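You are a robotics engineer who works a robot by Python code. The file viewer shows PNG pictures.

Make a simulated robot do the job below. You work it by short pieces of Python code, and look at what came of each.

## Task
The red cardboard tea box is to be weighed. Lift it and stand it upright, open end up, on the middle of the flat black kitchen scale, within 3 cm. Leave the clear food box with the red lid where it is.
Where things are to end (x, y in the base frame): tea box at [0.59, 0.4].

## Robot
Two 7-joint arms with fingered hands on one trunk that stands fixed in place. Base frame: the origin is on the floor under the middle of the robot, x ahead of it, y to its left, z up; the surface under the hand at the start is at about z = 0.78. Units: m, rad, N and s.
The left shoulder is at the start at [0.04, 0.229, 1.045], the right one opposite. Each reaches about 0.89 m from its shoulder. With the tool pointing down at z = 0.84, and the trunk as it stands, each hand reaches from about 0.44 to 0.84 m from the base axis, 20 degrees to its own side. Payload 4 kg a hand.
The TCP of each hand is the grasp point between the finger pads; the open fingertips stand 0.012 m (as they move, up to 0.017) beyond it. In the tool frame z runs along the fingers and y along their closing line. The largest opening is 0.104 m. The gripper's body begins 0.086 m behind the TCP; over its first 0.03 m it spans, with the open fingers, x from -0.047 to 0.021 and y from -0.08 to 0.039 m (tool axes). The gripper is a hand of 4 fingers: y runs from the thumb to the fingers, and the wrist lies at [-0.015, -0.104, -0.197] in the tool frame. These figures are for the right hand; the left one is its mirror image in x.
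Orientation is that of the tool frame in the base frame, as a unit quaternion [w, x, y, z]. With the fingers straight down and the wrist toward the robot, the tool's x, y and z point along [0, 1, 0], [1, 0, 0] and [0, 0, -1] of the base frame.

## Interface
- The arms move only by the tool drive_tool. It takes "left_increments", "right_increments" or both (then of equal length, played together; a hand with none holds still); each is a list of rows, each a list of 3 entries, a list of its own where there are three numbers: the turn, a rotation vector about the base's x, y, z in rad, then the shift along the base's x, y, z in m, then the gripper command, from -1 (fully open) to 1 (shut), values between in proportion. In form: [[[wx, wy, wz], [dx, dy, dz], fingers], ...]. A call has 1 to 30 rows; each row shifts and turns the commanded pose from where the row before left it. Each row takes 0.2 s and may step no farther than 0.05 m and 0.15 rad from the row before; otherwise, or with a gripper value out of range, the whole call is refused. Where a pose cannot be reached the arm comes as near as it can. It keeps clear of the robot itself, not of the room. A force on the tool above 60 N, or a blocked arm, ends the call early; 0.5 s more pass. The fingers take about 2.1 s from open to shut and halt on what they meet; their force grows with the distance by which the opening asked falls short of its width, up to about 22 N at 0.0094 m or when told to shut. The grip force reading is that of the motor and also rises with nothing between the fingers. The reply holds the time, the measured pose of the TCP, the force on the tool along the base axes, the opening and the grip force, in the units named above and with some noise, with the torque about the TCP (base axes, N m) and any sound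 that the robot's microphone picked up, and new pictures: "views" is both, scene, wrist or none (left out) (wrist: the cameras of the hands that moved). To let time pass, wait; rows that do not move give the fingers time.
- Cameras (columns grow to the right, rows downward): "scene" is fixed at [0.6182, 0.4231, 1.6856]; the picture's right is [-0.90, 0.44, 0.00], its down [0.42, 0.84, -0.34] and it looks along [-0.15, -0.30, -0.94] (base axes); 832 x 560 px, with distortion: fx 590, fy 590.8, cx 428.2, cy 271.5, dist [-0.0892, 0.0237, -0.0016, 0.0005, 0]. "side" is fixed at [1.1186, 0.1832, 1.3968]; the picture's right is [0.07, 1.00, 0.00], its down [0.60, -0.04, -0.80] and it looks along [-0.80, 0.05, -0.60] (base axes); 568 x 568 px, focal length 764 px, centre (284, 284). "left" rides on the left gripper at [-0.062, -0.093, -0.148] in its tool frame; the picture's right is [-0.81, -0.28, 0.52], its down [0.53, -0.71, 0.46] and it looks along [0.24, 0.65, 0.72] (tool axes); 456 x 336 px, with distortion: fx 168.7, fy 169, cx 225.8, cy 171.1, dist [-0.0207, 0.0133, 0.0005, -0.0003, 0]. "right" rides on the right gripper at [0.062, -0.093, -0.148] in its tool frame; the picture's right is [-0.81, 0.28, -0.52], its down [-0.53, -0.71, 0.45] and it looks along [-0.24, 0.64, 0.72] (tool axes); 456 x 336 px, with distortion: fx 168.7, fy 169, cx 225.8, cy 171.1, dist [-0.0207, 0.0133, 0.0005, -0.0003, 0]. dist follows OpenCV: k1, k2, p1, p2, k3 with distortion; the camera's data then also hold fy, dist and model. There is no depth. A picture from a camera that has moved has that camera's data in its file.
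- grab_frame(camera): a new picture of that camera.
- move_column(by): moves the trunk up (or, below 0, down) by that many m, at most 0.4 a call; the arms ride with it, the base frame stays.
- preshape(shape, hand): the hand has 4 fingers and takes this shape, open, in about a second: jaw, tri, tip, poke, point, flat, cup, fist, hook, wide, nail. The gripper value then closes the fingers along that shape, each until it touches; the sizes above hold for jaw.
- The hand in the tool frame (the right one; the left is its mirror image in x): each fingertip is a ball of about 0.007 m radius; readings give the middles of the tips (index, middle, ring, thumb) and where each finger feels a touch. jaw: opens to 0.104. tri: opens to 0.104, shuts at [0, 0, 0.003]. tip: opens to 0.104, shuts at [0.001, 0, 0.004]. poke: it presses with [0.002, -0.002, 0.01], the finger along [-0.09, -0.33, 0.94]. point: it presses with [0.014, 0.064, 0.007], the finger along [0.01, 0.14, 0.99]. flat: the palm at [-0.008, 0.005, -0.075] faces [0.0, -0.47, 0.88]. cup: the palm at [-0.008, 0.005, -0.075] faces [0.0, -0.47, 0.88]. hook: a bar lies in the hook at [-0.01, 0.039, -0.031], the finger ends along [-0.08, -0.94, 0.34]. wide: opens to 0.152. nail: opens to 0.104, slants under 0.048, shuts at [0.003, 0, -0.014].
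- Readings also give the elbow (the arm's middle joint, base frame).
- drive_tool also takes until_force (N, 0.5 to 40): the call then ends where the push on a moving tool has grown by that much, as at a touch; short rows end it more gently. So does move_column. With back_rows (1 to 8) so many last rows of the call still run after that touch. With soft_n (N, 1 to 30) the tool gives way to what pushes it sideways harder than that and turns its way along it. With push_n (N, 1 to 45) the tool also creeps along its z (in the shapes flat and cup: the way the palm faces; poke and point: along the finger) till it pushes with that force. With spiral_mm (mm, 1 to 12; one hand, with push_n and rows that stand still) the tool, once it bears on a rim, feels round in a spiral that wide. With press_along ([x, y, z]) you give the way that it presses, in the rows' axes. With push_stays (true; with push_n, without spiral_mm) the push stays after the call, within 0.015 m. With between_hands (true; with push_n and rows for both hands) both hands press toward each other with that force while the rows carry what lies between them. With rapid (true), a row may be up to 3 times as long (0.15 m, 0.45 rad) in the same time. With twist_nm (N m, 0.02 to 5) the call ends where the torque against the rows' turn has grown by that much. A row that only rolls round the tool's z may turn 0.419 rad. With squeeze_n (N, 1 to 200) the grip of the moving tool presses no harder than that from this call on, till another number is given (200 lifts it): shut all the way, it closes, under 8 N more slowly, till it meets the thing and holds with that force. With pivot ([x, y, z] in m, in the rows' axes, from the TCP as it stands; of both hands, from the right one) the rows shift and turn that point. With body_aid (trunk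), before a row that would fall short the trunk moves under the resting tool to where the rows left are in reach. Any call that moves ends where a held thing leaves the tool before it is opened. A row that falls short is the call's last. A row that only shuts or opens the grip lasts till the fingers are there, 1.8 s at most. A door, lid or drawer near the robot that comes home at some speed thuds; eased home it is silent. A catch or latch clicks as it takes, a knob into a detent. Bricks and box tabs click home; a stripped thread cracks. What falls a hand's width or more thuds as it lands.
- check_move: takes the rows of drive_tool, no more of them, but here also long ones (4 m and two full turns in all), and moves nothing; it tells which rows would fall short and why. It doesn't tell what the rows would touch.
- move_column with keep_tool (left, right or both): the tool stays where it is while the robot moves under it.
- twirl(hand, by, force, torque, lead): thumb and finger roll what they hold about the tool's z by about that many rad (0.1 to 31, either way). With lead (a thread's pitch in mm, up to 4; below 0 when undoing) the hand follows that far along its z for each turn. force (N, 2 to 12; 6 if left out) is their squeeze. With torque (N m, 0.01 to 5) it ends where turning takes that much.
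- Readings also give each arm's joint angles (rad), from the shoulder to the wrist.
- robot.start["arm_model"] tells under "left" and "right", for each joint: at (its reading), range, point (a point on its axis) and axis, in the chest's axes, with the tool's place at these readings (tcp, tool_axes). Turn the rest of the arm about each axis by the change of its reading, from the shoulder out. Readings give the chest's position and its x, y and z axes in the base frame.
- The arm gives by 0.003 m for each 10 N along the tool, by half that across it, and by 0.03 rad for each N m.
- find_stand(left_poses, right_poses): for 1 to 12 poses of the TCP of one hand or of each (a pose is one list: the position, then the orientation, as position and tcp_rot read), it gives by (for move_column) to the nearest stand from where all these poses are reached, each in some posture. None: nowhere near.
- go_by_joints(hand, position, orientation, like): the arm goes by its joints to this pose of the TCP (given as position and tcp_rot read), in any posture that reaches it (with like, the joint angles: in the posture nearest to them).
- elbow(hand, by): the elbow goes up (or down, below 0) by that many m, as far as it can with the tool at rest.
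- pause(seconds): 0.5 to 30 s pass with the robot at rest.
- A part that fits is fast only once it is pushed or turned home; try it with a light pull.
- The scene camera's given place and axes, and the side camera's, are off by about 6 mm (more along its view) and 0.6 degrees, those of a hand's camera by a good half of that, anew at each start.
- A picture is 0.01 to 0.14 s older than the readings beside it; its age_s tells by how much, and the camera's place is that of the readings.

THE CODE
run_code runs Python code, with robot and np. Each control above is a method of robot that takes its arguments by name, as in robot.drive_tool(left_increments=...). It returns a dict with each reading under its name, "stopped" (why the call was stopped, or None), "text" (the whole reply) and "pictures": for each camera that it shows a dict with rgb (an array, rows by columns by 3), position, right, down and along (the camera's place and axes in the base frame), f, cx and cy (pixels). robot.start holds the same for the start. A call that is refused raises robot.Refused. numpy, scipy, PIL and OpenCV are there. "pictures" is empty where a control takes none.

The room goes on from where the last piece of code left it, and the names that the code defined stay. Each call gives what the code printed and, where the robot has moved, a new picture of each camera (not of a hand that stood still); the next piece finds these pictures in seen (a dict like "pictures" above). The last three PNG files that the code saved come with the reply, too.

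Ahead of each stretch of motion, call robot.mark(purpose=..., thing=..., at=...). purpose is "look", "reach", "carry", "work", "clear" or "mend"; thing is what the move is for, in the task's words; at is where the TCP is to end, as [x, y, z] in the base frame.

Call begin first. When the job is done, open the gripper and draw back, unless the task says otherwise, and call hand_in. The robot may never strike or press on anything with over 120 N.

Request:
begin()

```text
The code runs in /workdir/runs/start0.
time: 0.0
left_position: [0.3702, 0.4061, 1.099]
left_tcp_rot: [-0.001, 0.707, 0.708, 0.0]
left_ft_force: [-0.1, -0.6, -0.7]
left_torque: [-0.05, -0.03, 0.01]
left_gripper_width: 0.1039
left_grasp_force: 0.0
left_shape: jaw
left_fingertips: [[-0.006, 0.0584, 0.0028], [0.0109, 0.0595, 0.0036], [0.0284, 0.0602, 0.0002], [0.0001, -0.0596, 0.0016]]
left_joint angles: [0.178, 1.66, 0.663, 2.11, 1.728, -1.684, 0.595]
left_elbow: [0.0551, 0.5706, 1.0972]
right_position: [0.6256, 0.0276, 1.0499]
right_tcp_rot: [0.0, 0.707, 0.707, 0.0]
right_ft_force: [0.2, -0.4, -1.0]
right_torque: [-0.04, -0.02, 0.0]
right_gripper_width: 0.1038
right_grasp_force: 0.1
right_shape: jaw
right_fingertips: [[0.0064, 0.0582, 0.0027], [-0.0113, 0.0591, 0.0041], [-0.0281, 0.0591, -0.0001], [-0.0001, -0.059, 0.0017]]
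right_joint angles: [1.85, 0.157, -1.346, 1.299, -1.976, 1.618, -2.053]
right_elbow: [0.3704, -0.2517, 1.1462]
trunk travel left (down, up): [-0.25, 0.257]
chest position: [0.0141, 0.0002, 1.045]
chest axes: [[0.9999, 0.0003, -0.0135], [-0.0003, 1.0, 0.0], [0.0135, 0.0, 0.9999]]
at 0 s; pictures: scene, right, left, side
```

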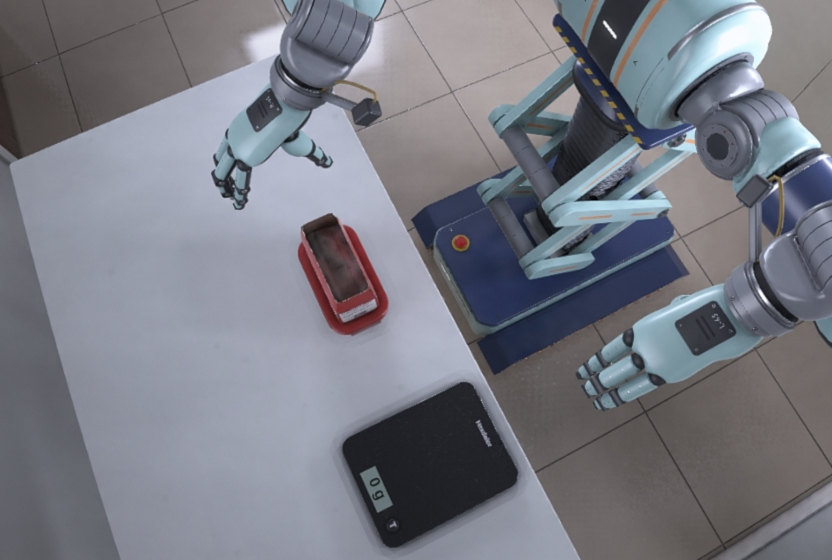

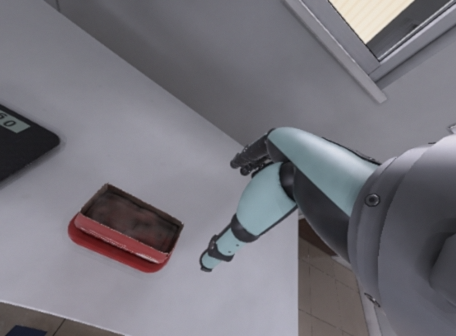

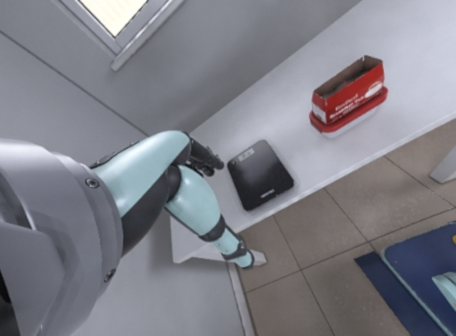

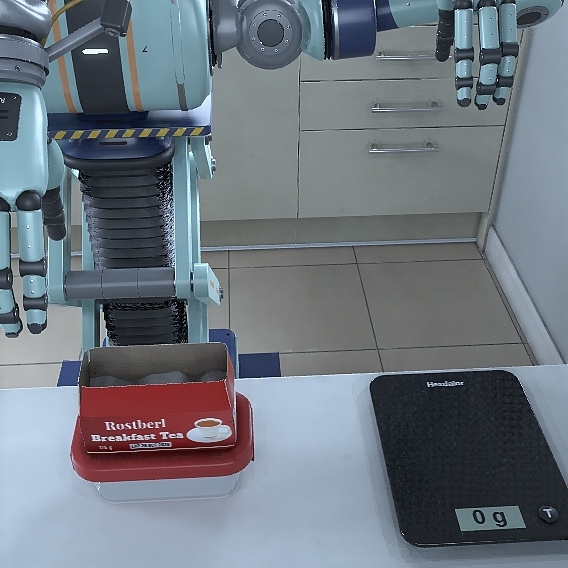

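```python
from PIL import Image
import cv2, json
print(robot.start.keys())
P=robot.start['pictures']
for k,v in P.items():
    print(k,{a:(b if a!='rgb' else b.shape) for a,b in v.items()})
def crop(img,box,s,name):
    im=Image.fromarray(img).crop(box); im=im.resize((im.width*s,im.height*s),Image.BICUBIC); im.save(name)
crop(P['scene']['rgb'],(280,195,410,345),7,'a.png')
crop(P['side']['rgb'],(55,325,275,515),5,'b.png')
crop(P['right']['rgb'],(55,170,205,285),7,'c.png')
print(robot.start['arm_model'])
```

```text
dict_keys(['stopped', 'text', 'time', 'left_position', 'left_tcp_rot', 'left_ft_force', 'left_torque', 'left_gripper_width', 'left_grasp_force', 'left_shape', 'left_fingertips', 'left_joint angles', 'left_elbow', 'right_position', 'right_tcp_rot', 'right_ft_force', 'right_torque', 'right_gripper_width', 'right_grasp_force', 'right_shape', 'right_fingertips', 'right_joint angles', 'right_elbow', 'trunk travel left (down, up)', 'chest position', 'chest axes', 'pictures', 'arm_model'])
scene {'position': array([0.6182, 0.4231, 1.6856]), 'right': array([-0.8963,  0.4435,  0.    ]), 'down': array([ 0.417 ,  0.8428, -0.3402]), 'along': array([-0.1509, -0.3049, -0.9404]), 'f': 590.0, 'cx': 428.2, 'cy': 271.5, 'fy': 590.8, 'dist': array([-0.0892,  0.0237, -0.0016,  0.0005,  0.    ]), 'model': 'radial', 'age_s': 0.044, 'rgb': (560, 832, 3)}
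right {'position': array([0.5314, 0.0908, 1.1966]), 'right': array([ 0.2756, -0.8101,  0.5174]), 'down': array([-0.7124, -0.5335, -0.456 ]), 'along': array([ 0.6455, -0.2429, -0.7241]), 'f': 168.7, 'cx': 225.8, 'cy': 171.1, 'fy': 169.0, 'dist': array([-0.0207,  0.0133,  0.0005, -0.0003,  0.    ]), 'model': 'radial', 'age_s': 0.033, 'rgb': (336, 456, 3)}
left {'position': array([0.2769, 0.3433, 1.244 ]), 'right': array([-0.2735, -0.8108, -0.5175]), 'down': array([-0.7146,  0.5314, -0.4549]), 'along': array([ 0.6438,  0.2454, -0.7248]), 'f': 168.7, 'cx': 225.8, 'cy': 171.1, 'fy': 169.0, 'dist': array([-0.0207,  0.0133,  0.0005, -0.0003,  0.    ]), 'model': 'radial', 'age_s': 0.042, 'rgb': (336, 456, 3)}
side {'position': array([1.1186, 0.1832, 1.3968]), 'right': array([0.066 , 0.9978, 0.    ]), 'down': array([ 0.5995, -0.0397, -0.7994]), 'along': array([-0.7976,  0.0528, -0.6009]), 'f': 764.5, 'cx': 284.0, 'cy': 284.0, 'age_s': 0.029, 'rgb': (568, 568, 3)}
{'left': {'at': [0.17733, 1.65911, 0.66288, 2.10958, 1.7284, -1.68442, 0.59516], 'range': [[-1.15192, 2.96706], [-0.40143, 2.56563], [-2.56563, 2.56563], [0.03491, 2.51327], [-2.86234, 2.86234], [-2.00713, 2.00713], [-3.00197, 3.00197]], 'point': [[0.0259, 0.1579, 0.0007], [0.0259, 0.2289, 0.0007], [0.0242, 0.3318, 0.0097], [0.0402, 0.5704, 0.0534], [0.1079, 0.5392, 0.128], [0.2308, 0.4196, 0.2568], [0.2651, 0.4197, 0.2138]], 'axis': [[0.0, -1.0, 0.0], [0.9819, 0.0, 0.1896], [0.0167, -0.9961, -0.0866], [0.753, 0.0695, -0.6543], [-0.5732, 0.5577, -0.6004], [-0.4374, -0.8278, -0.3514], [-0.6234, -0.0025, 0.7819]], 'slides': [False, False, False, False, False, False, False], 'tcp': [0.3406, 0.4052, 0.0624], 'tool_axes': [[-0.0011, 1.0, 0.0023], [0.9996, 0.001, 0.0274], [0.0274, 0.0023, -0.9996]]}, 'right': {'at': [1.85075,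 0.15708, -1.34565, 1.29818, -1.97624, 1.61775, -2.05303], 'range': [[-1.15192, 2.96706], [-0.40143, 2.56563], [-2.56563, 2.56563], [0.03491, 2.51327], [-2.86234, 2.86234], [-2.00713, 2.00713], [-3.00197, 3.00197]], 'point': [[0.0259, -0.158, 0.0007], [0.0259, -0.2289, 0.0007], [0.1236, -0.2451, 0.0302], [0.3541, -0.2536, 0.1069], [0.4148, -0.1767, 0.146], [0.4862, 0.0132, 0.2158], [0.5205, 0.0132, 0.1728]], 'axis': [[0.0, -1.0, 0.0], [0.2891, 0.0, -0.9573], [0.9455, -0.1564, 0.2856], [-0.3153, -0.2205, 0.923], [0.333, 0.8851, 0.3252], [-0.6923, 0.4637, -0.553], [0.6239, -0.0006, -0.7815]], 'slides': [False, False, False, False, False, False, False], 'tcp': [0.5961, 0.0281, 0.0215], 'tool_axes': [[0.0002, 1.0, -0.0005], [0.9996, -0.0002, 0.0279], [0.0279, -0.0005, -0.9996]]}}
at 0 s; pictures: a.png, b.png, c.png
```

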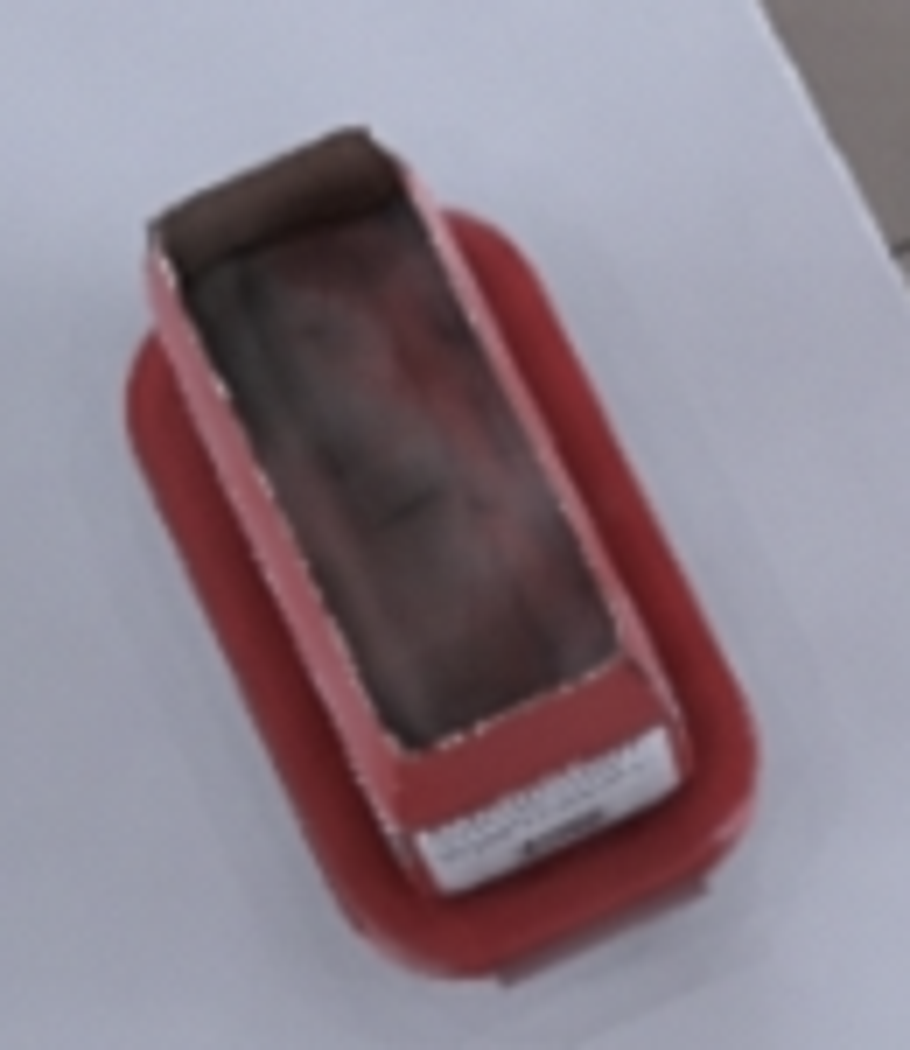

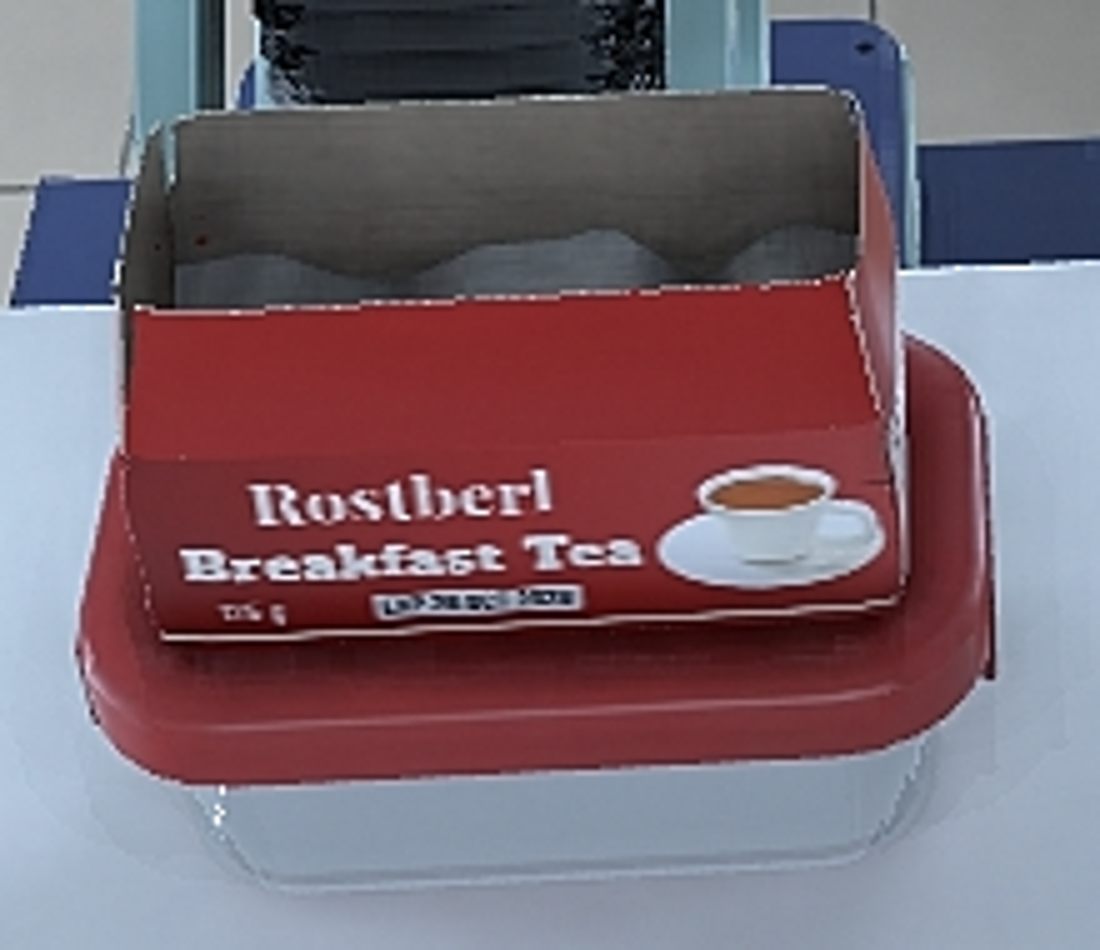

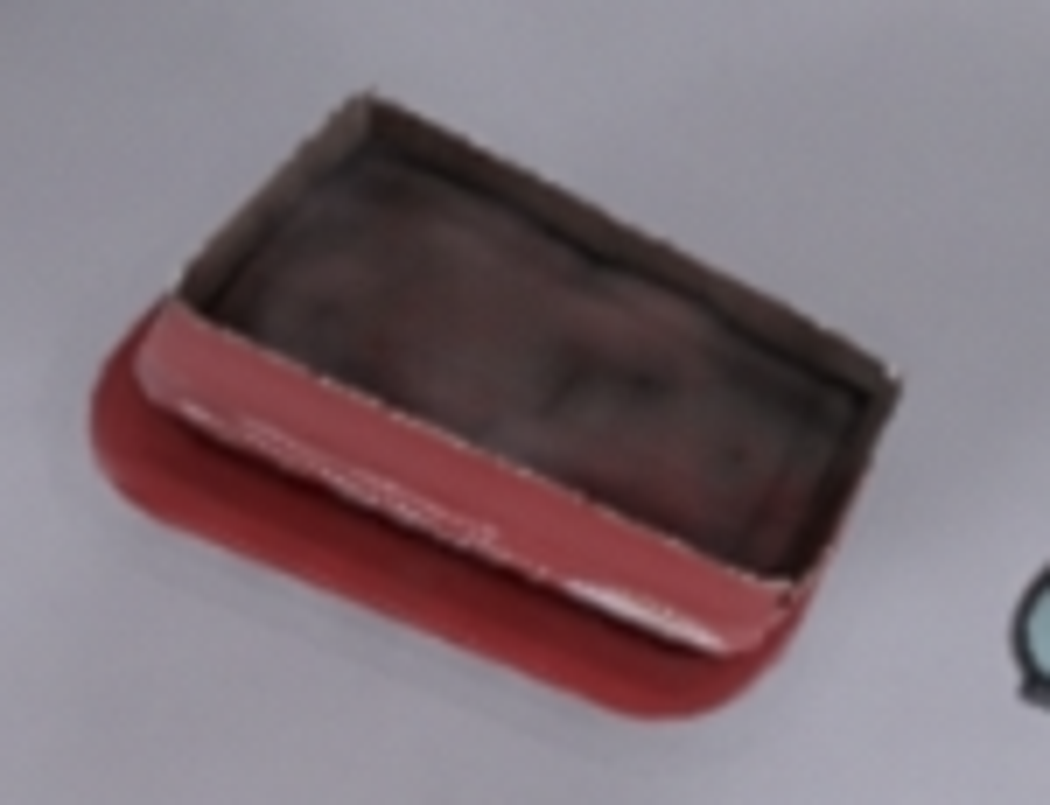

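```python
def ray(c,uv):
    K=np.array([[c['f'],0,c['cx']],[0,c.get('fy',c['f']),c['cy']],[0,0,1]])
    d=c.get('dist',np.zeros(5))
    p=cv2.undistortPoints(np.array([[uv]],float),K,np.array(d,float))[0,0]
    v=c['right']*p[0]+c['down']*p[1]+c['along']
    return np.array(c['position']),v/np.linalg.norm(v)
def proj(c,X):
    X=np.atleast_2d(X)-c['position']
    R=np.array([c['right'],c['down'],c['along']])
    K=np.array([[c['f'],0,c['cx']],[0,c.get('fy',c['f']),c['cy']],[0,0,1]])
    d=c.get('dist',np.zeros(5))
    return cv2.projectPoints((X@R.T).astype(float),np.zeros(3),np.zeros(3),K,np.array(d,float))[0][:,0]
def tri(obs):
    A=np.zeros((3,3));b=np.zeros(3);rs=[]
    for c,uv in obs:
        o,v=ray(c,uv);M=np.eye(3)-np.outer(v,v);A+=M;b+=M@o;rs.append((o,M))
    X=np.linalg.solve(A,b)
    return X,[round(float(np.linalg.norm(M@(X-o))),4) for o,M in rs]
def onz(c,uv,z):
    o,v=ray(c,uv);return o+v*(z-o[2])/v[2]
def u(off,s,p): return (off[0]+(p[0]+.5)/s-.5,off[1]+(p[1]+.5)/s-.5)
S=lambda p:(P['scene'],u((280,195),7,p))
D=lambda p:(P['side'],u((55,325),5,p))
Rr=lambda p:(P['right'],u((55,170),7,p))
np.set_printoptions(precision=4,suppress=True)
for n,o in {'rim -y+x':[S((155,225)),D((133,310)),Rr((900,380))],'rim +y+x':[S((405,752)),D((850,275)),Rr((368,93))],'rim +y-x':[S((622,652)),D((850,92)),Rr((172,298))],'rim -y-x':[S((365,128)),D((175,118)),Rr((795,582))],
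 'bot +y+x':[S((445,895)),D((900,600))],'fold +y+x':[S((400,835)),D((885,420))]}.items():
    print(n,*tri(o),*tri(o[:2]))
crop(P['scene']['rgb'],(330,370,530,560),5,'a.png')
crop(P['side']['rgb'],(355,355,568,560),5,'b.png')
crop(P['left']['rgb'],(215,40,405,220),6,'c.png')
```

```text
rim -y+x [0.6273 0.0364 0.9238] [0.0005, 0.0017, 0.0015] [0.6271 0.0371 0.9235] [0.001, 0.001]
rim +y+x [0.6271 0.1621 0.9246] [0.002, 0.0014, 0.0013] [0.6257 0.1619 0.9228] [0.0013, 0.0013]
rim +y-x [0.5797 0.1622 0.925 ] [0.0008, 0.0012, 0.0006] [0.5796 0.1625 0.9252] [0.001, 0.001]
rim -y-x [0.5805 0.0379 0.927 ] [0.0009, 0.0016, 0.0007] [0.5805 0.0383 0.9271] [0.0012, 0.0012]
bot +y+x [0.6314 0.1675 0.8436] [0.0015, 0.0015] [0.6314 0.1675 0.8436] [0.0015, 0.0015]
fold +y+x [0.6337 0.1671 0.894 ] [0.001, 0.001] [0.6337 0.1671 0.894 ] [0.001, 0.001]
at 0 s; pictures: a.png, b.png, c.png
```

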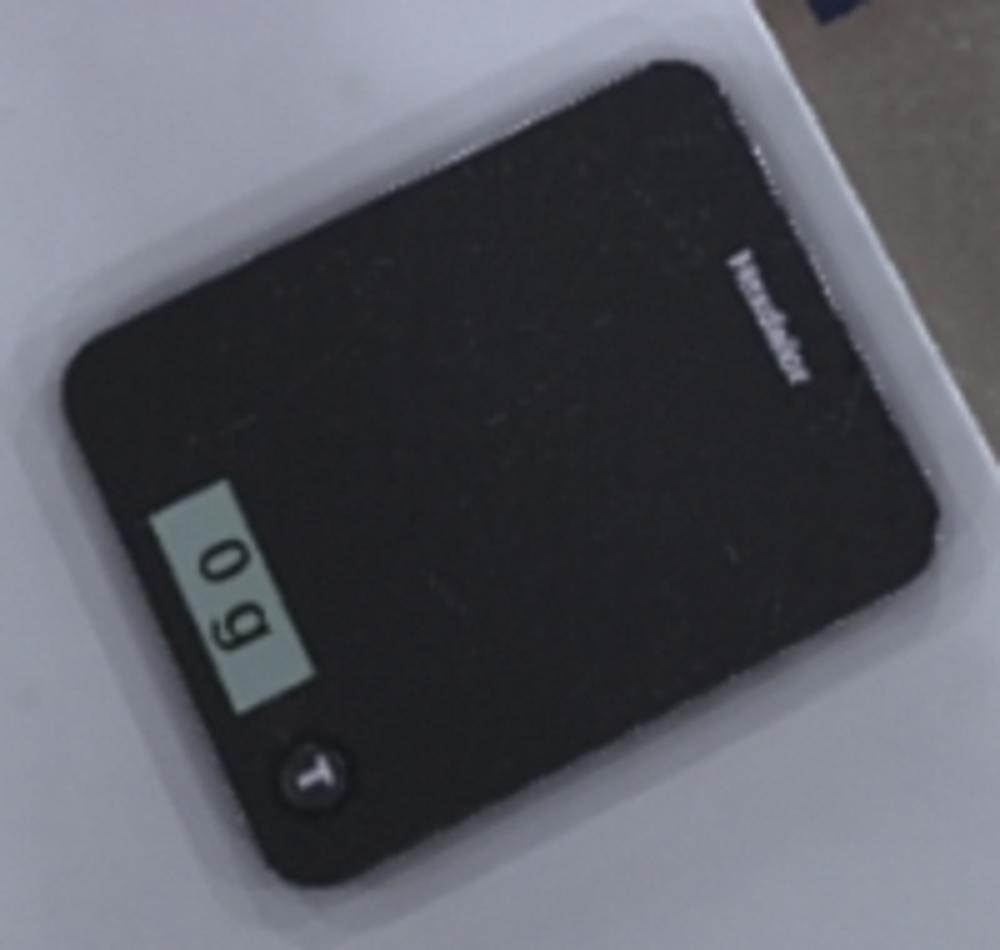

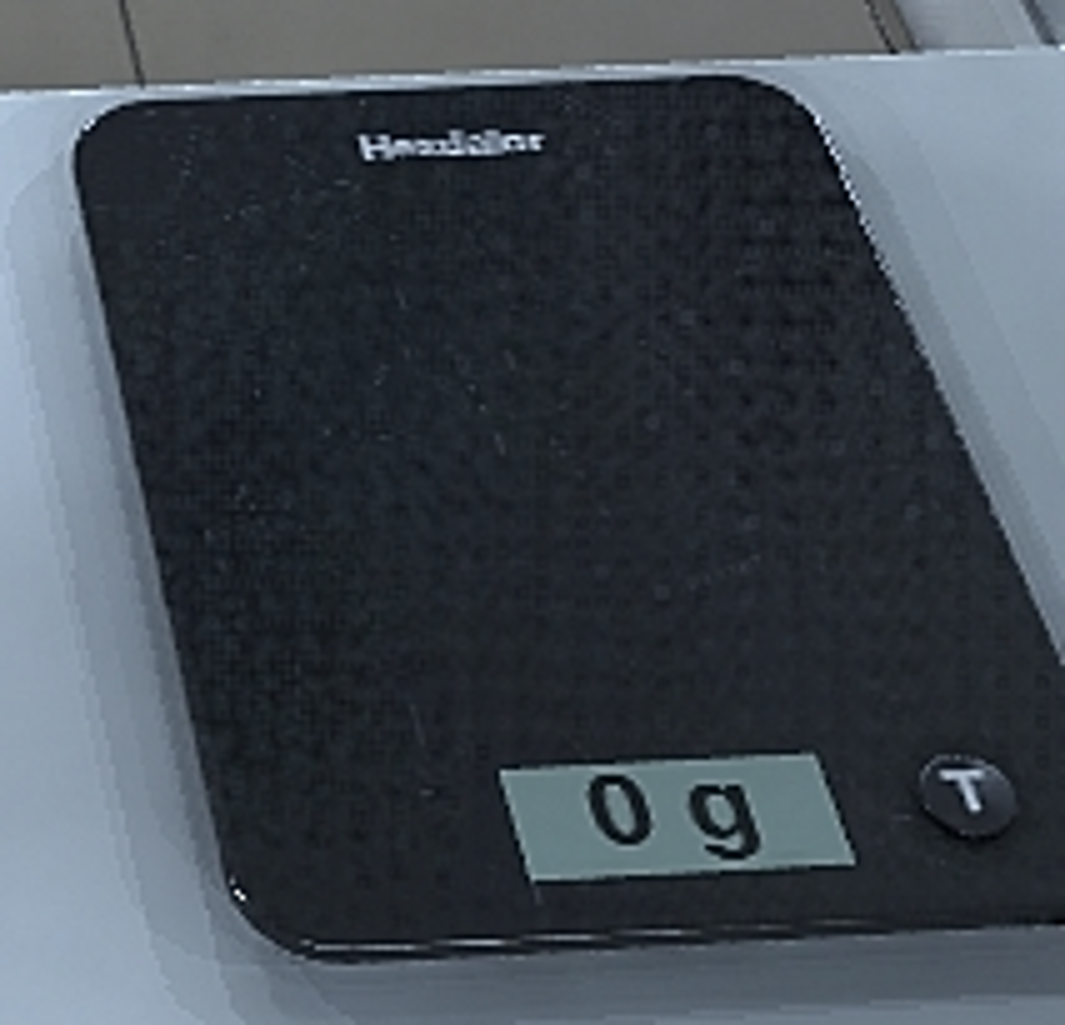

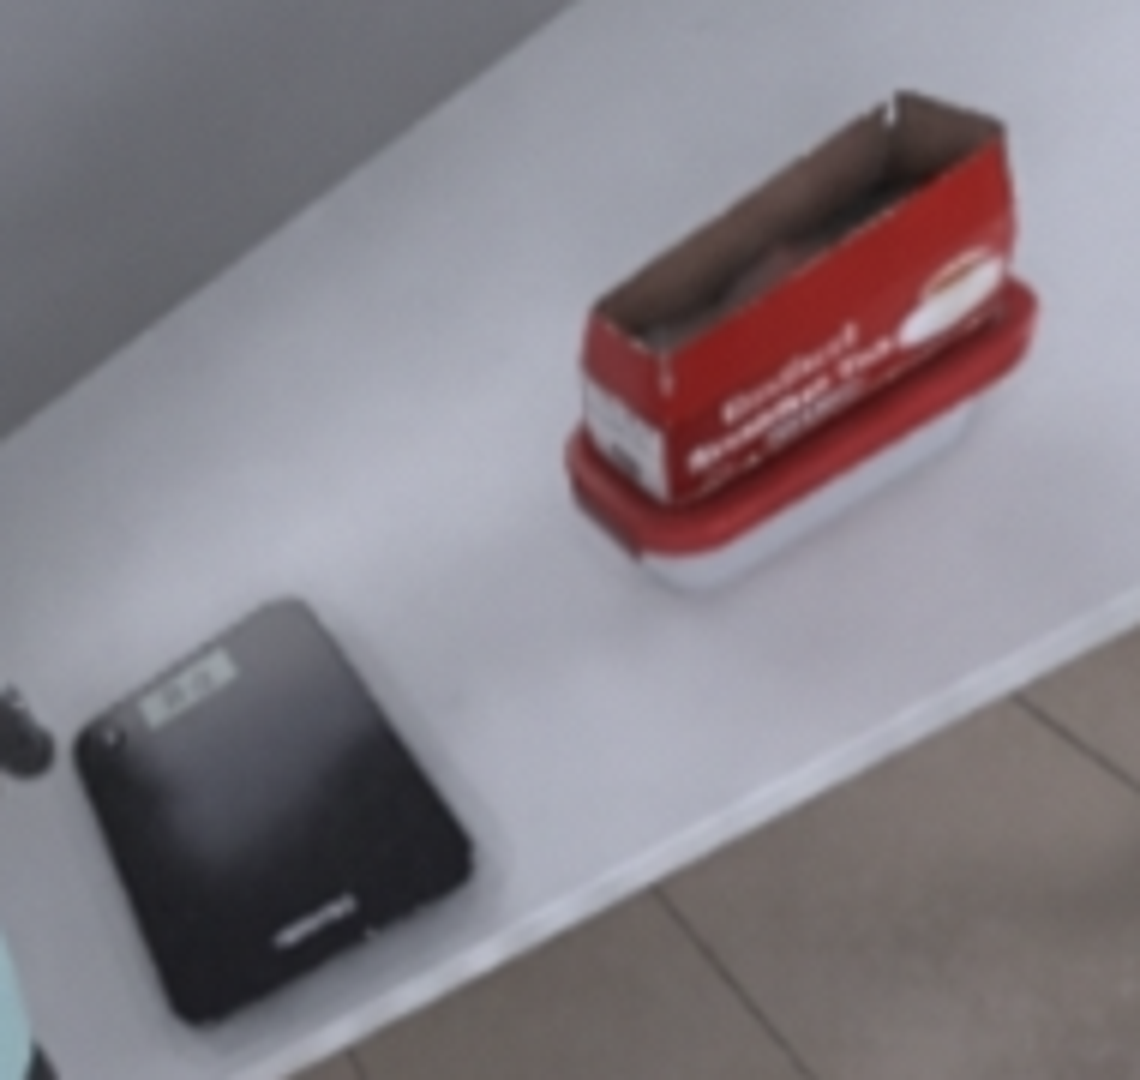

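```python
S2=lambda p:(P['scene'],u((330,370),5,p))
D2=lambda p:(P['side'],u((355,355),5,p))
L=lambda p:(P['left'],u((215,40),6,p))
for n,o in {'T':[S2((316,773)),D2((964,790)),L((114,738))],'disp1':[S2((226,479)),D2((499,770))],'disp2':[S2((149,517)),D2((535,882))],'disp3':[S2((241,714)),D2((856,863))],'disp4':[S2((316,676)),D2((815,754))],'logo':[S2((768,318)),D2((452,145)),L((316,921))]}.items():
    print(n,*tri(o),*tri(o[:2]))
for z in (0.795,0.80):
    pts=[onz(*S2(p),z) for p in [(45,365),(695,35),(958,555),(290,912)]]
    print(z,np.array(pts),np.mean(pts,0))
# box by left cam
for n,o in {'rim -y+x':[S((155,225)),D((133,310)),Rr((900,380)),L((897,93))],'rim +y+x':[S((405,752)),D((850,275)),Rr((368,93)),L((597,305))],'rim +y-x':[S((622,652)),D((850,92)),Rr((172,298)),L((665,352))],'rim -y-x':[S((365,128)),D((175,118)),Rr((795,582)),L((1003,127))],'bot+y-x':[S((685,785)),L((670,502))],'fold+y-x':[S((672,725)),L((664,432))]}.items():
    print(n,*tri(o))
for p in [(162,638),(900,600)]: print(onz(*D(p),0.8436))
for p in [(125,462),(885,420)]: print(onz(*D(p),0.894))
q=[0,0.7071,0.7071,0]
print(robot.find_stand(left_poses=[[0.603,0.10,0.875]+q,[0.603,0.10,1.0]+q,[0.59,0.40,0.83]+q])['text'])
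```

```text
T [0.6901 0.4554 0.7947] [0.0039, 0.0039, 0.0001] [0.6902 0.4554 0.7949] [0.0039, 0.0039]
disp1 [0.6787 0.3706 0.793 ] [0.0034, 0.0034] [0.6787 0.3706 0.793 ] [0.0034, 0.0034]
disp2 [0.7035 0.3708 0.7932] [0.0037, 0.0037] [0.7035 0.3708 0.7932] [0.0037, 0.0037]
disp3 [0.7026 0.4315 0.792 ] [0.0036, 0.0036] [0.7026 0.4315 0.792 ] [0.0036, 0.0036]
disp4 [0.6788 0.4314 0.7926] [0.0035, 0.0035] [0.6788 0.4314 0.7926] [0.0035, 0.0035]
logo [0.5155 0.4    0.7952] [0.0032, 0.0033, 0.0005] [0.5164 0.3998 0.7966] [0.0032, 0.0032]
0.795 [[0.7114 0.3151 0.795 ]
 [0.4954 0.3129 0.795 ]
 [0.4972 0.4807 0.795 ]
 [0.7107 0.4821 0.795 ]] [0.6037 0.3977 0.795 ]
0.8 [[0.7109 0.3157 0.8   ]
 [0.4961 0.3135 0.8   ]
 [0.4979 0.4804 0.8   ]
 [0.7102 0.4817 0.8   ]] [0.6038 0.3978 0.8   ]
rim -y+x [0.6275 0.0368 0.9229] [0.0011, 0.0012, 0.0021, 0.0021]
rim +y+x [0.6266 0.162  0.9231] [0.0018, 0.0011, 0.0023, 0.0015]
rim +y-x [0.5798 0.1626 0.9246] [0.0013, 0.0008, 0.0009, 0.0013]
rim -y-x [0.5803 0.0381 0.9251] [0.0019, 0.0013, 0.0015, 0.0026]
bot+y-x [0.576  0.1697 0.8481] [0.0018, 0.0018]
fold+y-x [0.5752 0.1695 0.8908] [0.0012, 0.0012]
[0.6324 0.0315 0.8436]
[0.6322 0.1688 0.8436]
[0.6355 0.0331 0.894 ]
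[0.6342 0.168  0.894 ]
by: 0.1
at 0 s; pictures: scene, side
```

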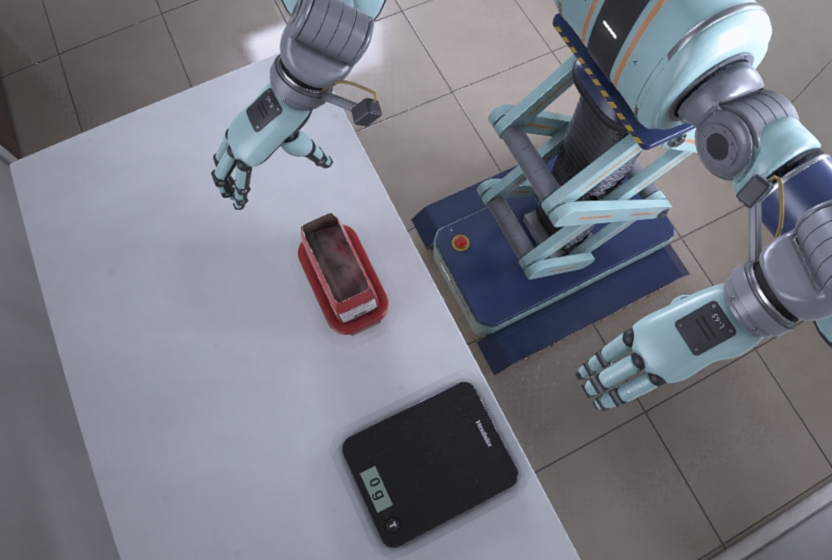

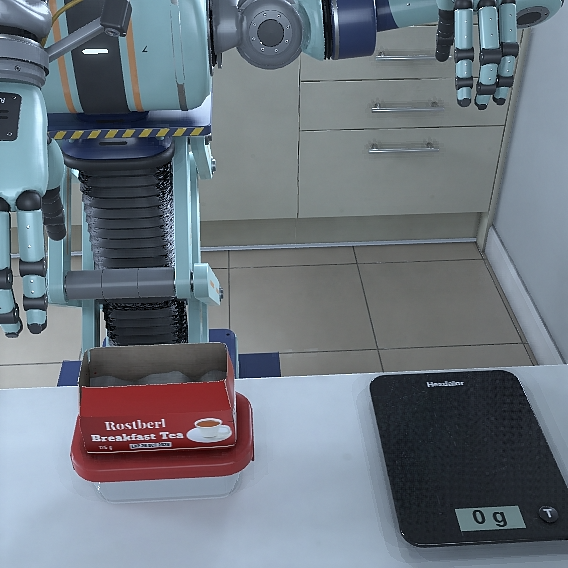

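```python
from scipy.spatial.transform import Rotation as Rot
def rows_from(pts,grip,rots=None):
    pts=np.array(pts);out=[]
    for i in range(1,len(pts)):
        g=grip[i-1] if hasattr(grip,'__len__') else grip
        w=[0,0,0] if rots is None else list(map(float,rots[i-1]))
        out.append([w,[float(a) for a in pts[i]-pts[i-1]],float(g)])
    return out
def bez(cp,n,ease=True):
    cp=np.array(cp,float);t=np.linspace(0,1,400)[:,None]
    from math import comb
    m=len(cp)-1
    C=sum(comb(m,i)*(1-t)**(m-i)*t**i*cp[i] for i in range(m+1))
    s=np.r_[0,np.cumsum(np.linalg.norm(np.diff(C,axis=0),axis=1))];s/=s[-1]
    k=np.linspace(0,1,n+1)
    if ease: k=0.35*k+0.65*(3*k**2-2*k**3)
    return np.array([np.interp(k,s,C[:,j]) for j in range(3)]).T
l0=np.array(robot.start['left_position']);r0=np.array(robot.start['right_position'])
pre=np.array([0.604,0.099,0.965])
lp=bez([l0,[0.50,0.28,1.09],[0.604,0.099,1.06],pre],15)
rp=np.vstack([bez([r0,[0.58,-0.18,1.05]],8),np.tile([0.58,-0.18,1.05],(7,1))])
Lr=rows_from(lp,-1);Rr_=rows_from(rp,-1)
print(np.linalg.norm(np.diff(lp,axis=0),axis=1))
print(robot.check_move(left_increments=Lr,right_increments=Rr_)['text'])
Z=[0,0,0]
more=[[Z,[0,0,-0.045],-1],[Z,[0,0,-0.048],-1],[Z,[0,0,0.045],-1],[Z,[-0.01,0.15,0],-1],[Z,[0,0.15,-0.03],-1],[Z,[0,0,-0.065],-1],[Z,[0,0,0.13],-1]]
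print(robot.check_move(left_increments=Lr+more,right_increments=Rr_+[[Z,Z,-1]]*len(more))['text'])
```

```text
[0.0138 0.0203 0.0258 0.0304 0.0339 0.0364 0.0379 0.0384 0.0379 0.0364
 0.0339 0.0303 0.0257 0.0202 0.0137]
left hand would fall short: row 13, 14 (row 13: joint 1, 2 at its end (1 is at the shoulder); short by 0.009 m and 0.0 rad; another posture of the arm reaches the last pose; with body_aid the robot looks for a place from which the rows are in reach)
left fingertips at the last pose, as now bent (base frame): [[0.66, 0.092, 0.961], [0.661, 0.109, 0.96], [0.662, 0.126, 0.964], [0.543, 0.098, 0.962]]
right fingertips at the last pose, as now bent (base frame): [[0.635, -0.174, 1.047], [0.636, -0.191, 1.046], [0.636, -0.208, 1.05], [0.518, -0.18, 1.048]]
left hand would fall short: row 13, 14, 15, 16, 17, 18 (row 13: joint 1, 2 at its end (1 is at the shoulder); short by 0.009 m and 0.0 rad; another posture of the arm reaches the last pose; with body_aid the robot looks for a place from which the rows are in reach)
left fingertips at the last pose, as now bent (base frame): [[0.65, 0.392, 0.948], [0.651, 0.409, 0.947], [0.652, 0.426, 0.951], [0.533, 0.398, 0.949]]
right fingertips at the last pose, as now bent (base frame): [[0.635, -0.174, 1.047], [0.636, -0.191, 1.046], [0.636, -0.208, 1.05], [0.518, -0.18, 1.048]]
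at 0 s; pictures: scene, side
```

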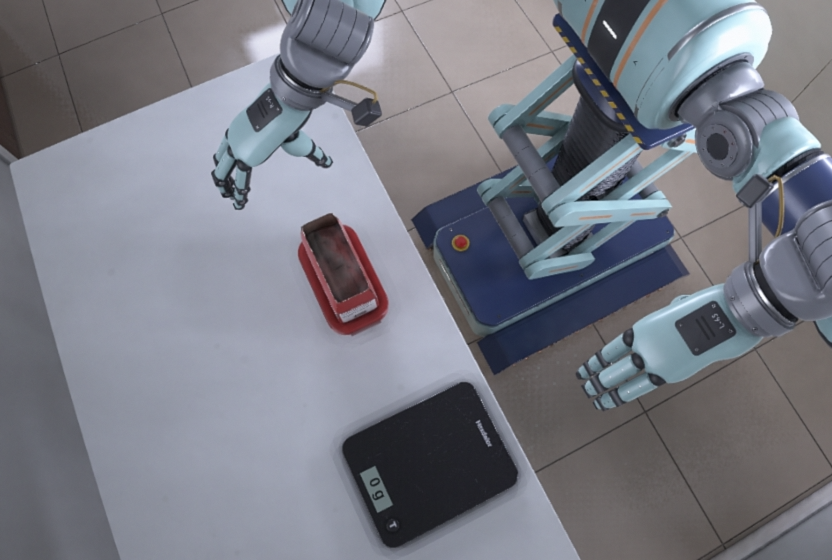

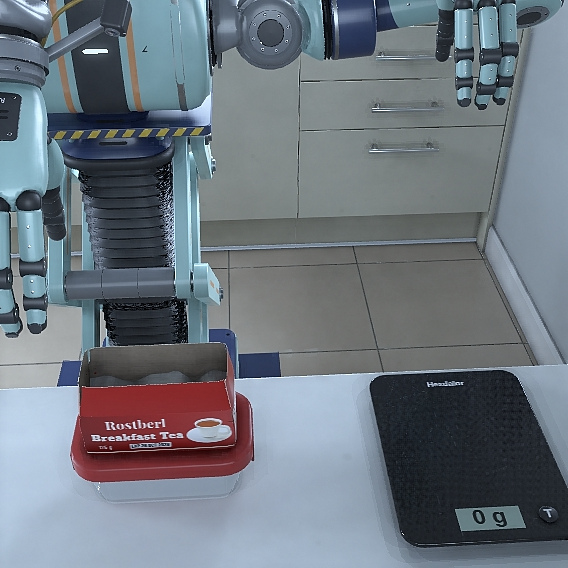

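```python
from scipy.optimize import least_squares
AM=robot.start['arm_model']
ch_p=np.array(robot.start['chest position']);ch_R=np.array(robot.start['chest axes']).T
def fk(hand,q,dz=0):
    m=AM[hand];R=np.eye(3);t=np.zeros(3);pts=[]
    for i in range(7):
        a=np.array(m['axis'][i]);a=a/np.linalg.norm(a);p=np.array(m['point'][i])
        pts.append(R@p+t)
        Ri=Rot.from_rotvec(a*(q[i]-m['at'][i])).as_matrix()
        t=t+R@(p-Ri@p);R=R@Ri
    pos=ch_R@(R@np.array(m['tcp'])+t)+ch_p+[0,0,dz]
    return pos,ch_R@R@np.array(m['tool_axes']).T,np.array([ch_R@p+ch_p+[0,0,dz] for p in pts])
print(fk('left',AM['left']['at']))
Rd=np.array([[0,1,0],[1,0,0],[0,0,-1.]]).T
rng=np.array(AM['left']['range'])
def ik(p,R,q0,dz=0,w=0.002):
    def f(q):
        a,b,_=fk('left',q,dz)
        return np.r_[a-p,0.3*Rot.from_matrix(b@R.T).as_rotvec(),w*(q-q0)]
    r=least_squares(f,np.clip(q0,rng[:,0]+1e-3,rng[:,1]-1e-3),bounds=(rng[:,0],rng[:,1]))
    return r.x,np.linalg.norm(r.fun[:6])
rs=np.random.RandomState(0)
for p in ([0.604,0.099,0.965],[0.604,0.099,0.872],[0.59,0.40,0.825]):
    print(p)
    for q0 in [np.array(AM['left']['at']),[1.5,0.5,-1,1.3,1.9,-1.6,2],[1.5,0.5,1.3,1.3,1.9,-1.6,2],[1.2,0.5,1.0,1.3,1.9,-1.6,2],[1.0,0.8,0.5,1.3,1.9,-1.6,1]]:
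        q,e=ik(np.array(p),Rd,np.array(q0));print(q,round(e,4),fk('left',q)[2][3])
def test(cp,n=15,extra=more):
    lp=bez(cp,n);Lr=rows_from(lp,-1)
    rp=np.vstack([bez([r0,[0.58,-0.18,1.05]],8),np.tile([0.58,-0.18,1.05],(n-8+len(extra),1))])
    return robot.check_move(left_increments=Lr+extra,right_increments=rows_from(rp,-1))['text'].split('\n')[0]
for cp in ([l0,pre],[l0,[0.42,0.38,0.98],[0.604,0.15,1.0],pre],[l0,[0.55,0.40,1.0],[0.604,0.15,1.0],pre],[l0,[0.45,0.15,1.05],[0.604,0.1,1.0],pre]):
    print(cp,test(cp))
```

```text
(array([0.3554, 0.4055, 1.1028]), array([[-0.0014,  0.9999,  0.0139],
       [ 1.    ,  0.0013,  0.0023],
       [ 0.0023,  0.0139, -0.9999]]), array([[0.04  , 0.1581, 1.0454],
       [0.0399, 0.2291, 1.0454],
       [0.0383, 0.332 , 1.0544],
       [0.0548, 0.5706, 1.0979],
       [0.1236, 0.5394, 1.1715],
       [0.2482, 0.4199, 1.2987],
       [0.2819, 0.42  , 1.2552]]))
[0.604, 0.099, 0.965]
[-1.1519  2.5656  1.3427  1.7127  1.3178 -1.2355  1.203 ] 0.0108 [0.3214 0.3919 1.1631]
[ 1.7187  0.5472 -1.4322  1.6715  1.1377 -1.4873  1.1127] 0.0 [0.3457 0.3828 1.0951]
[ 1.3021  0.3683 -0.8284  1.6716  0.7322 -1.8498  0.8469] 0.0 [0.363  0.3324 0.9777]
[ 1.315   0.3791 -0.849   1.6716  0.7503 -1.838   0.8603] 0.0 [0.3628 0.3355 0.9816]
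[ 1.3009  0.3673 -0.8265  1.6716  0.7305 -1.8509  0.8456] 0.0 [0.363  0.3321 0.9773]
[0.604, 0.099, 0.872]
[-1.1519  2.5656  1.0957  1.8027  1.1949 -1.0147  1.3833] 0.0215 [0.323  0.3941 1.1561]
[ 1.5848  0.5728 -1.5201  1.7313  0.9944 -1.3733  1.2032] 0.0 [0.3458 0.3904 1.0511]
[ 1.1128  0.4041 -0.8654  1.7315  0.6158 -1.7267  0.8683] 0.0 [0.3409 0.3434 0.919 ]
[ 1.1262  0.4143 -0.8856  1.7315  0.6313 -1.7167  0.8825] 0.0 [0.3414 0.3464 0.923 ]
[ 1.1011  0.3948 -0.8475  1.7314  0.6018 -1.7355  0.8554] 0.0 [0.3404 0.3407 0.9154]
[0.59, 0.4, 0.825]
[ 0.6838  0.8586 -0.3079  1.6927  0.8287 -1.4581  0.2947] 0.0 [0.209  0.4839 0.8837]
[ 1.3046  1.1843 -1.2935  1.6924  1.1419 -1.0507  0.5752] 0.0 [0.1934 0.5372 1.0121]
[ 0.6784  0.8466 -0.2918  1.6926  0.8187 -1.4681  0.2855] 0.0 [0.2099 0.4814 0.8808]
[ 0.6941  0.8782 -0.3359  1.6926  0.8449 -1.4415  0.3099] 0.0 [0.2076 0.4879 0.8887]
[ 0.7048  0.8965 -0.3631  1.6925  0.8602 -1.4255  0.3239] 0.0 [0.2063 0.4915 0.8935]
[array([0.3702, 0.4061, 1.099 ]), array([0.604, 0.099, 0.965])] left hand would fall short: row 15, 16, 17, 18 (row 15: joint 1, 2 at its end (1 is at the shoulder); short by 0.014 m and 0.0 rad; another posture of the arm reaches the last pose; with body_aid the robot looks for a place from which the rows are in reach)
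[array([0.3702, 0.4061, 1.099 ]), [0.42, 0.38, 0.98], [0.604, 0.15, 1.0], array([0.604, 0.099, 0.965])] left hand would fall short: row 15, 16, 17, 18 (row 15: joint 1, 2 at its end (1 is at the shoulder); short by 0.015 m and 0.0 rad; another posture of the arm reaches the last pose; with body_aid the robot looks for a place from which the rows are in reach)
[array([0.3702, 0.4061, 1.099 ]), [0.55, 0.4, 1.0], [0.604, 0.15, 1.0], array([0.604, 0.099, 0.965])] left hand would fall short: row 15, 16, 17, 18 (row 15: joint 1, 2 at its end (1 is at the shoulder); short by 0.015 m and 0.0 rad; another posture of the arm reaches the last pose; with body_aid the robot looks for a place from which the rows are in reach)
[array([0.3702, 0.4061, 1.099 ]), [0.45, 0.15, 1.05], [0.604, 0.1, 1.0], array([0.604, 0.099, 0.965])] left hand would fall short: row 14, 15, 16, 17, 18 (row 14: joint 1, 2 at its end (1 is at the shoulder); short by 0.014 m and 0.0 rad; another posture of the arm reaches the last pose; with body_aid the robot looks for a place from which the rows are in reach)
at 0 s; pictures: scene, side
```

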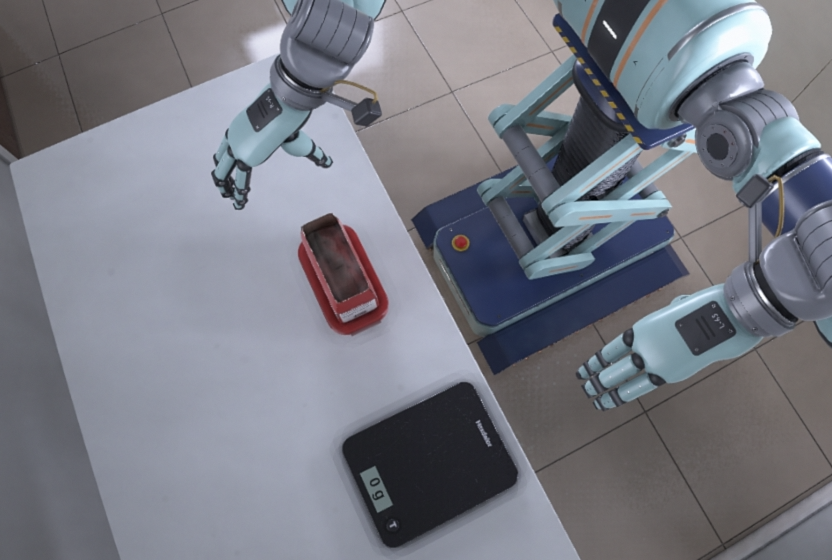

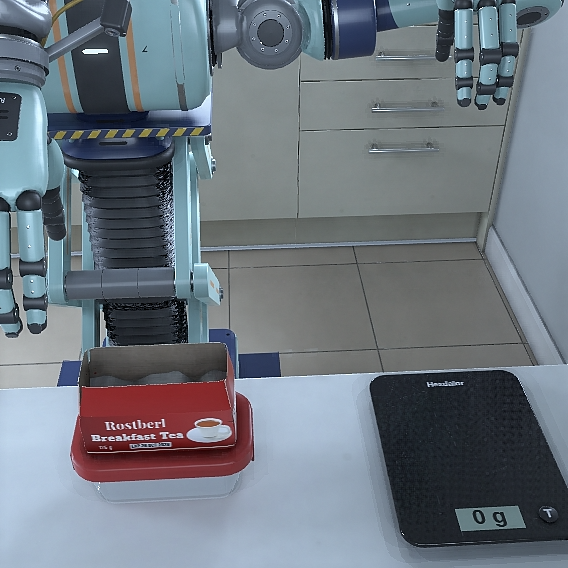

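```python
q0=np.array(robot.start['left_joint angles'])
off=l0-fk('left',q0)[0]
for tgt,like in (([0.604,0.099,0.985],[1.6,0.53,-1.25,1.67,1.05,-1.55,1.05]),([0.604,0.099,0.985],[1.45,0.45,-1.0,1.67,0.9,-1.7,0.95]),([0.604,0.099,0.985],[1.85,0.55,-1.55,1.67,1.25,-1.4,1.15])):
    q1,e=ik(np.array(tgt)-off,Rd,np.array(like));print(q1,e,fk('left',q1)[2][3])
    for t in np.linspace(0,1,11):
        a,b,pts=fk('left',q0+(q1-q0)*t);print('  ',round(t,1),a+off,round(np.linalg.norm(Rot.from_matrix(b@Rd.T).as_rotvec()),2),pts[3])
```

```text
[ 1.6396  0.5295 -1.2475  1.7036  1.0849 -1.6378  1.0759] 1.8595611349903145e-06 [0.3504 0.3783 1.0764]
   0.0 [0.3702 0.4061 1.099 ] 0.02 [0.0548 0.5706 1.0982]
   0.1 [0.3894 0.4223 1.0727] 0.15 [0.0638 0.5738 1.0593]
   0.2 [0.4143 0.4239 1.0442] 0.28 [0.0834 0.5715 1.0241]
   0.3 [0.4441 0.41   1.0174] 0.38 [0.1123 0.5636 0.9955]
   0.4 [0.4765 0.3815 0.9955] 0.44 [0.1482 0.5501 0.9757]
   0.5 [0.5085 0.3408 0.9801] 0.46 [0.1884 0.5313 0.9665]
   0.6 [0.5371 0.2916 0.9717] 0.44 [0.2299 0.5077 0.9686]
   0.7 [0.5606 0.2382 0.9692] 0.39 [0.2694 0.4799 0.9819]
   0.8 [0.5786 0.1855 0.9711] 0.29 [0.3042 0.4486 1.0055]
   0.9 [0.5923 0.138  0.9763] 0.16 [0.3318 0.4145 1.0377]
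   1.0 [0.604 0.099 0.985] 0.0 [0.3504 0.3783 1.0764]
[ 1.4692  0.458  -1.0067  1.7036  0.9269 -1.7899  0.9787] 1.8679680060921796e-06 [0.3602 0.3585 1.029 ]
   0.0 [0.3702 0.4061 1.099 ] 0.02 [0.0548 0.5706 1.0982]
   0.1 [0.3886 0.4269 1.0724] 0.15 [0.0642 0.5739 1.0571]
   0.2 [0.4123 0.4334 1.0426] 0.26 [0.0838 0.5712 1.0193]
   0.3 [0.441  0.4245 1.0135] 0.35 [0.1121 0.5623 0.9875]
   0.4 [0.473  0.4006 0.9886] 0.41 [0.1475 0.5475 0.9637]
   0.5 [0.5056 0.3637 0.9705] 0.43 [0.1873 0.527  0.9496]
   0.6 [0.5359 0.3165 0.9603] 0.41 [0.229  0.5012 0.9461]
   0.7 [0.5617 0.2628 0.9578] 0.36 [0.2696 0.4707 0.9532]
   0.8 [0.5815 0.2062 0.9619] 0.28 [0.3066 0.4362 0.9704]
   0.9 [0.5953 0.1507 0.9714] 0.15 [0.3374 0.3985 0.9963]
   1.0 [0.604 0.099 0.985] 0.0 [0.3602 0.3585 1.029 ]
[ 1.8684  0.5628 -1.5577  1.7036  1.2545 -1.44    1.1596] 1.0994311182124327e-06 [0.3338 0.3873 1.1359]
   0.0 [0.3702 0.4061 1.099 ] 0.02 [0.0548 0.5706 1.0982]
   0.1 [0.391  0.4168 1.0723] 0.17 [0.0637 0.5738 1.0603]
   0.2 [0.418  0.4117 1.045 ] 0.31 [0.0845 0.5716 1.0268]
   0.3 [0.4496 0.3902 1.0207] 0.41 [0.1153 0.5637 1.0011]
   0.4 [0.4825 0.354  1.0021] 0.48 [0.1531 0.5505 0.986 ]
   0.5 [0.5132 0.3067 0.9901] 0.5 [0.1946 0.5321 0.9831]
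   0.6 [0.5388 0.2532 0.9835] 0.49 [0.2359 0.5092 0.993 ]
   0.7 [0.5585 0.1999 0.9804] 0.43 [0.2734 0.4825 1.0152]
   0.8 [0.5737 0.1529 0.9791] 0.32 [0.3038 0.4527 1.0481]
   0.9 [0.5877 0.1179 0.9796] 0.18 [0.3245 0.4207 1.0893]
   1.0 [0.604 0.099 0.985] 0.0 [0.3338 0.3873 1.1359]
at 0 s; pictures: none, as the robot has not moved
```

```python
rt=[0.59,-0.17,1.05]
robot.mark(purpose="clear",thing="red cardboard tea box",at=rt)
r=robot.drive_tool(right_increments=rows_from(bez([r0,rt],7),-1))
print(r['stopped'],r['right_position'])
if r['stopped'] is None and r['right_position'][1]<-0.15:
    tgt=[0.604,0.099,1.0]
    q1,e=ik(np.array(tgt)-off,Rd,np.array([1.68,0.53,-1.28,1.7,1.1,-1.62,1.08]))
    robot.mark(purpose="reach",thing="red cardboard tea box",at=tgt)
    r=robot.go_by_joints(hand="left",position=tgt,orientation=[0,0.70711,0.70711,0],like=[float(a) for a in q1])
    print(r['text'])
```

```text
None [0.5886, -0.169, 1.0506]
time: 7.5
left_position: [0.6029, 0.099, 1.0005]
left_tcp_rot: [-0.001, 0.707, 0.707, -0.003]
left_ft_force: [0.1, 0.0, 0.2]
left_torque: [0.01, -0.02, -0.01]
left_gripper_width: 0.1036
left_grasp_force: 0.1
left_shape: jaw
left_fingertips: [[-0.006, 0.0584, 0.0028], [0.0109, 0.0595, 0.0036], [0.0284, 0.0602, 0.0002], [0.0001, -0.0596, 0.0016]]
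left_joint angles: [1.696, 0.534, -1.276, 1.688, 1.126, -1.625, 1.077]
left_elbow: [0.3471, 0.3793, 1.0961]
right_position: [0.5885, -0.1694, 1.0506]
right_tcp_rot: [0.0, 0.707, 0.707, -0.001]
right_ft_force: [0.4, 0.6, -0.3]
right_torque: [0.03, 0.01, 0.0]
right_gripper_width: 0.1038
right_grasp_force: 0.0
right_shape: jaw
right_fingertips: [[0.0064, 0.0582, 0.0027], [-0.0113, 0.0591, 0.0041], [-0.0281, 0.0591, -0.0001], [-0.0001, -0.059, 0.0017]]
right_joint angles: [1.81, 0.7, -1.279, 1.726, -1.883, 1.63, -2.173]
right_elbow: [0.3126, -0.4272, 1.1234]
trunk travel left (down, up): [-0.25, 0.257]
chest position: [0.0147, 0.0003, 1.0473]
chest axes: [[0.9999, 0.0, -0.0136], [0.0, 1.0, 0.0001], [0.0136, -0.0001, 0.9999]]
at 8 s; pictures: scene, right, left, side
```

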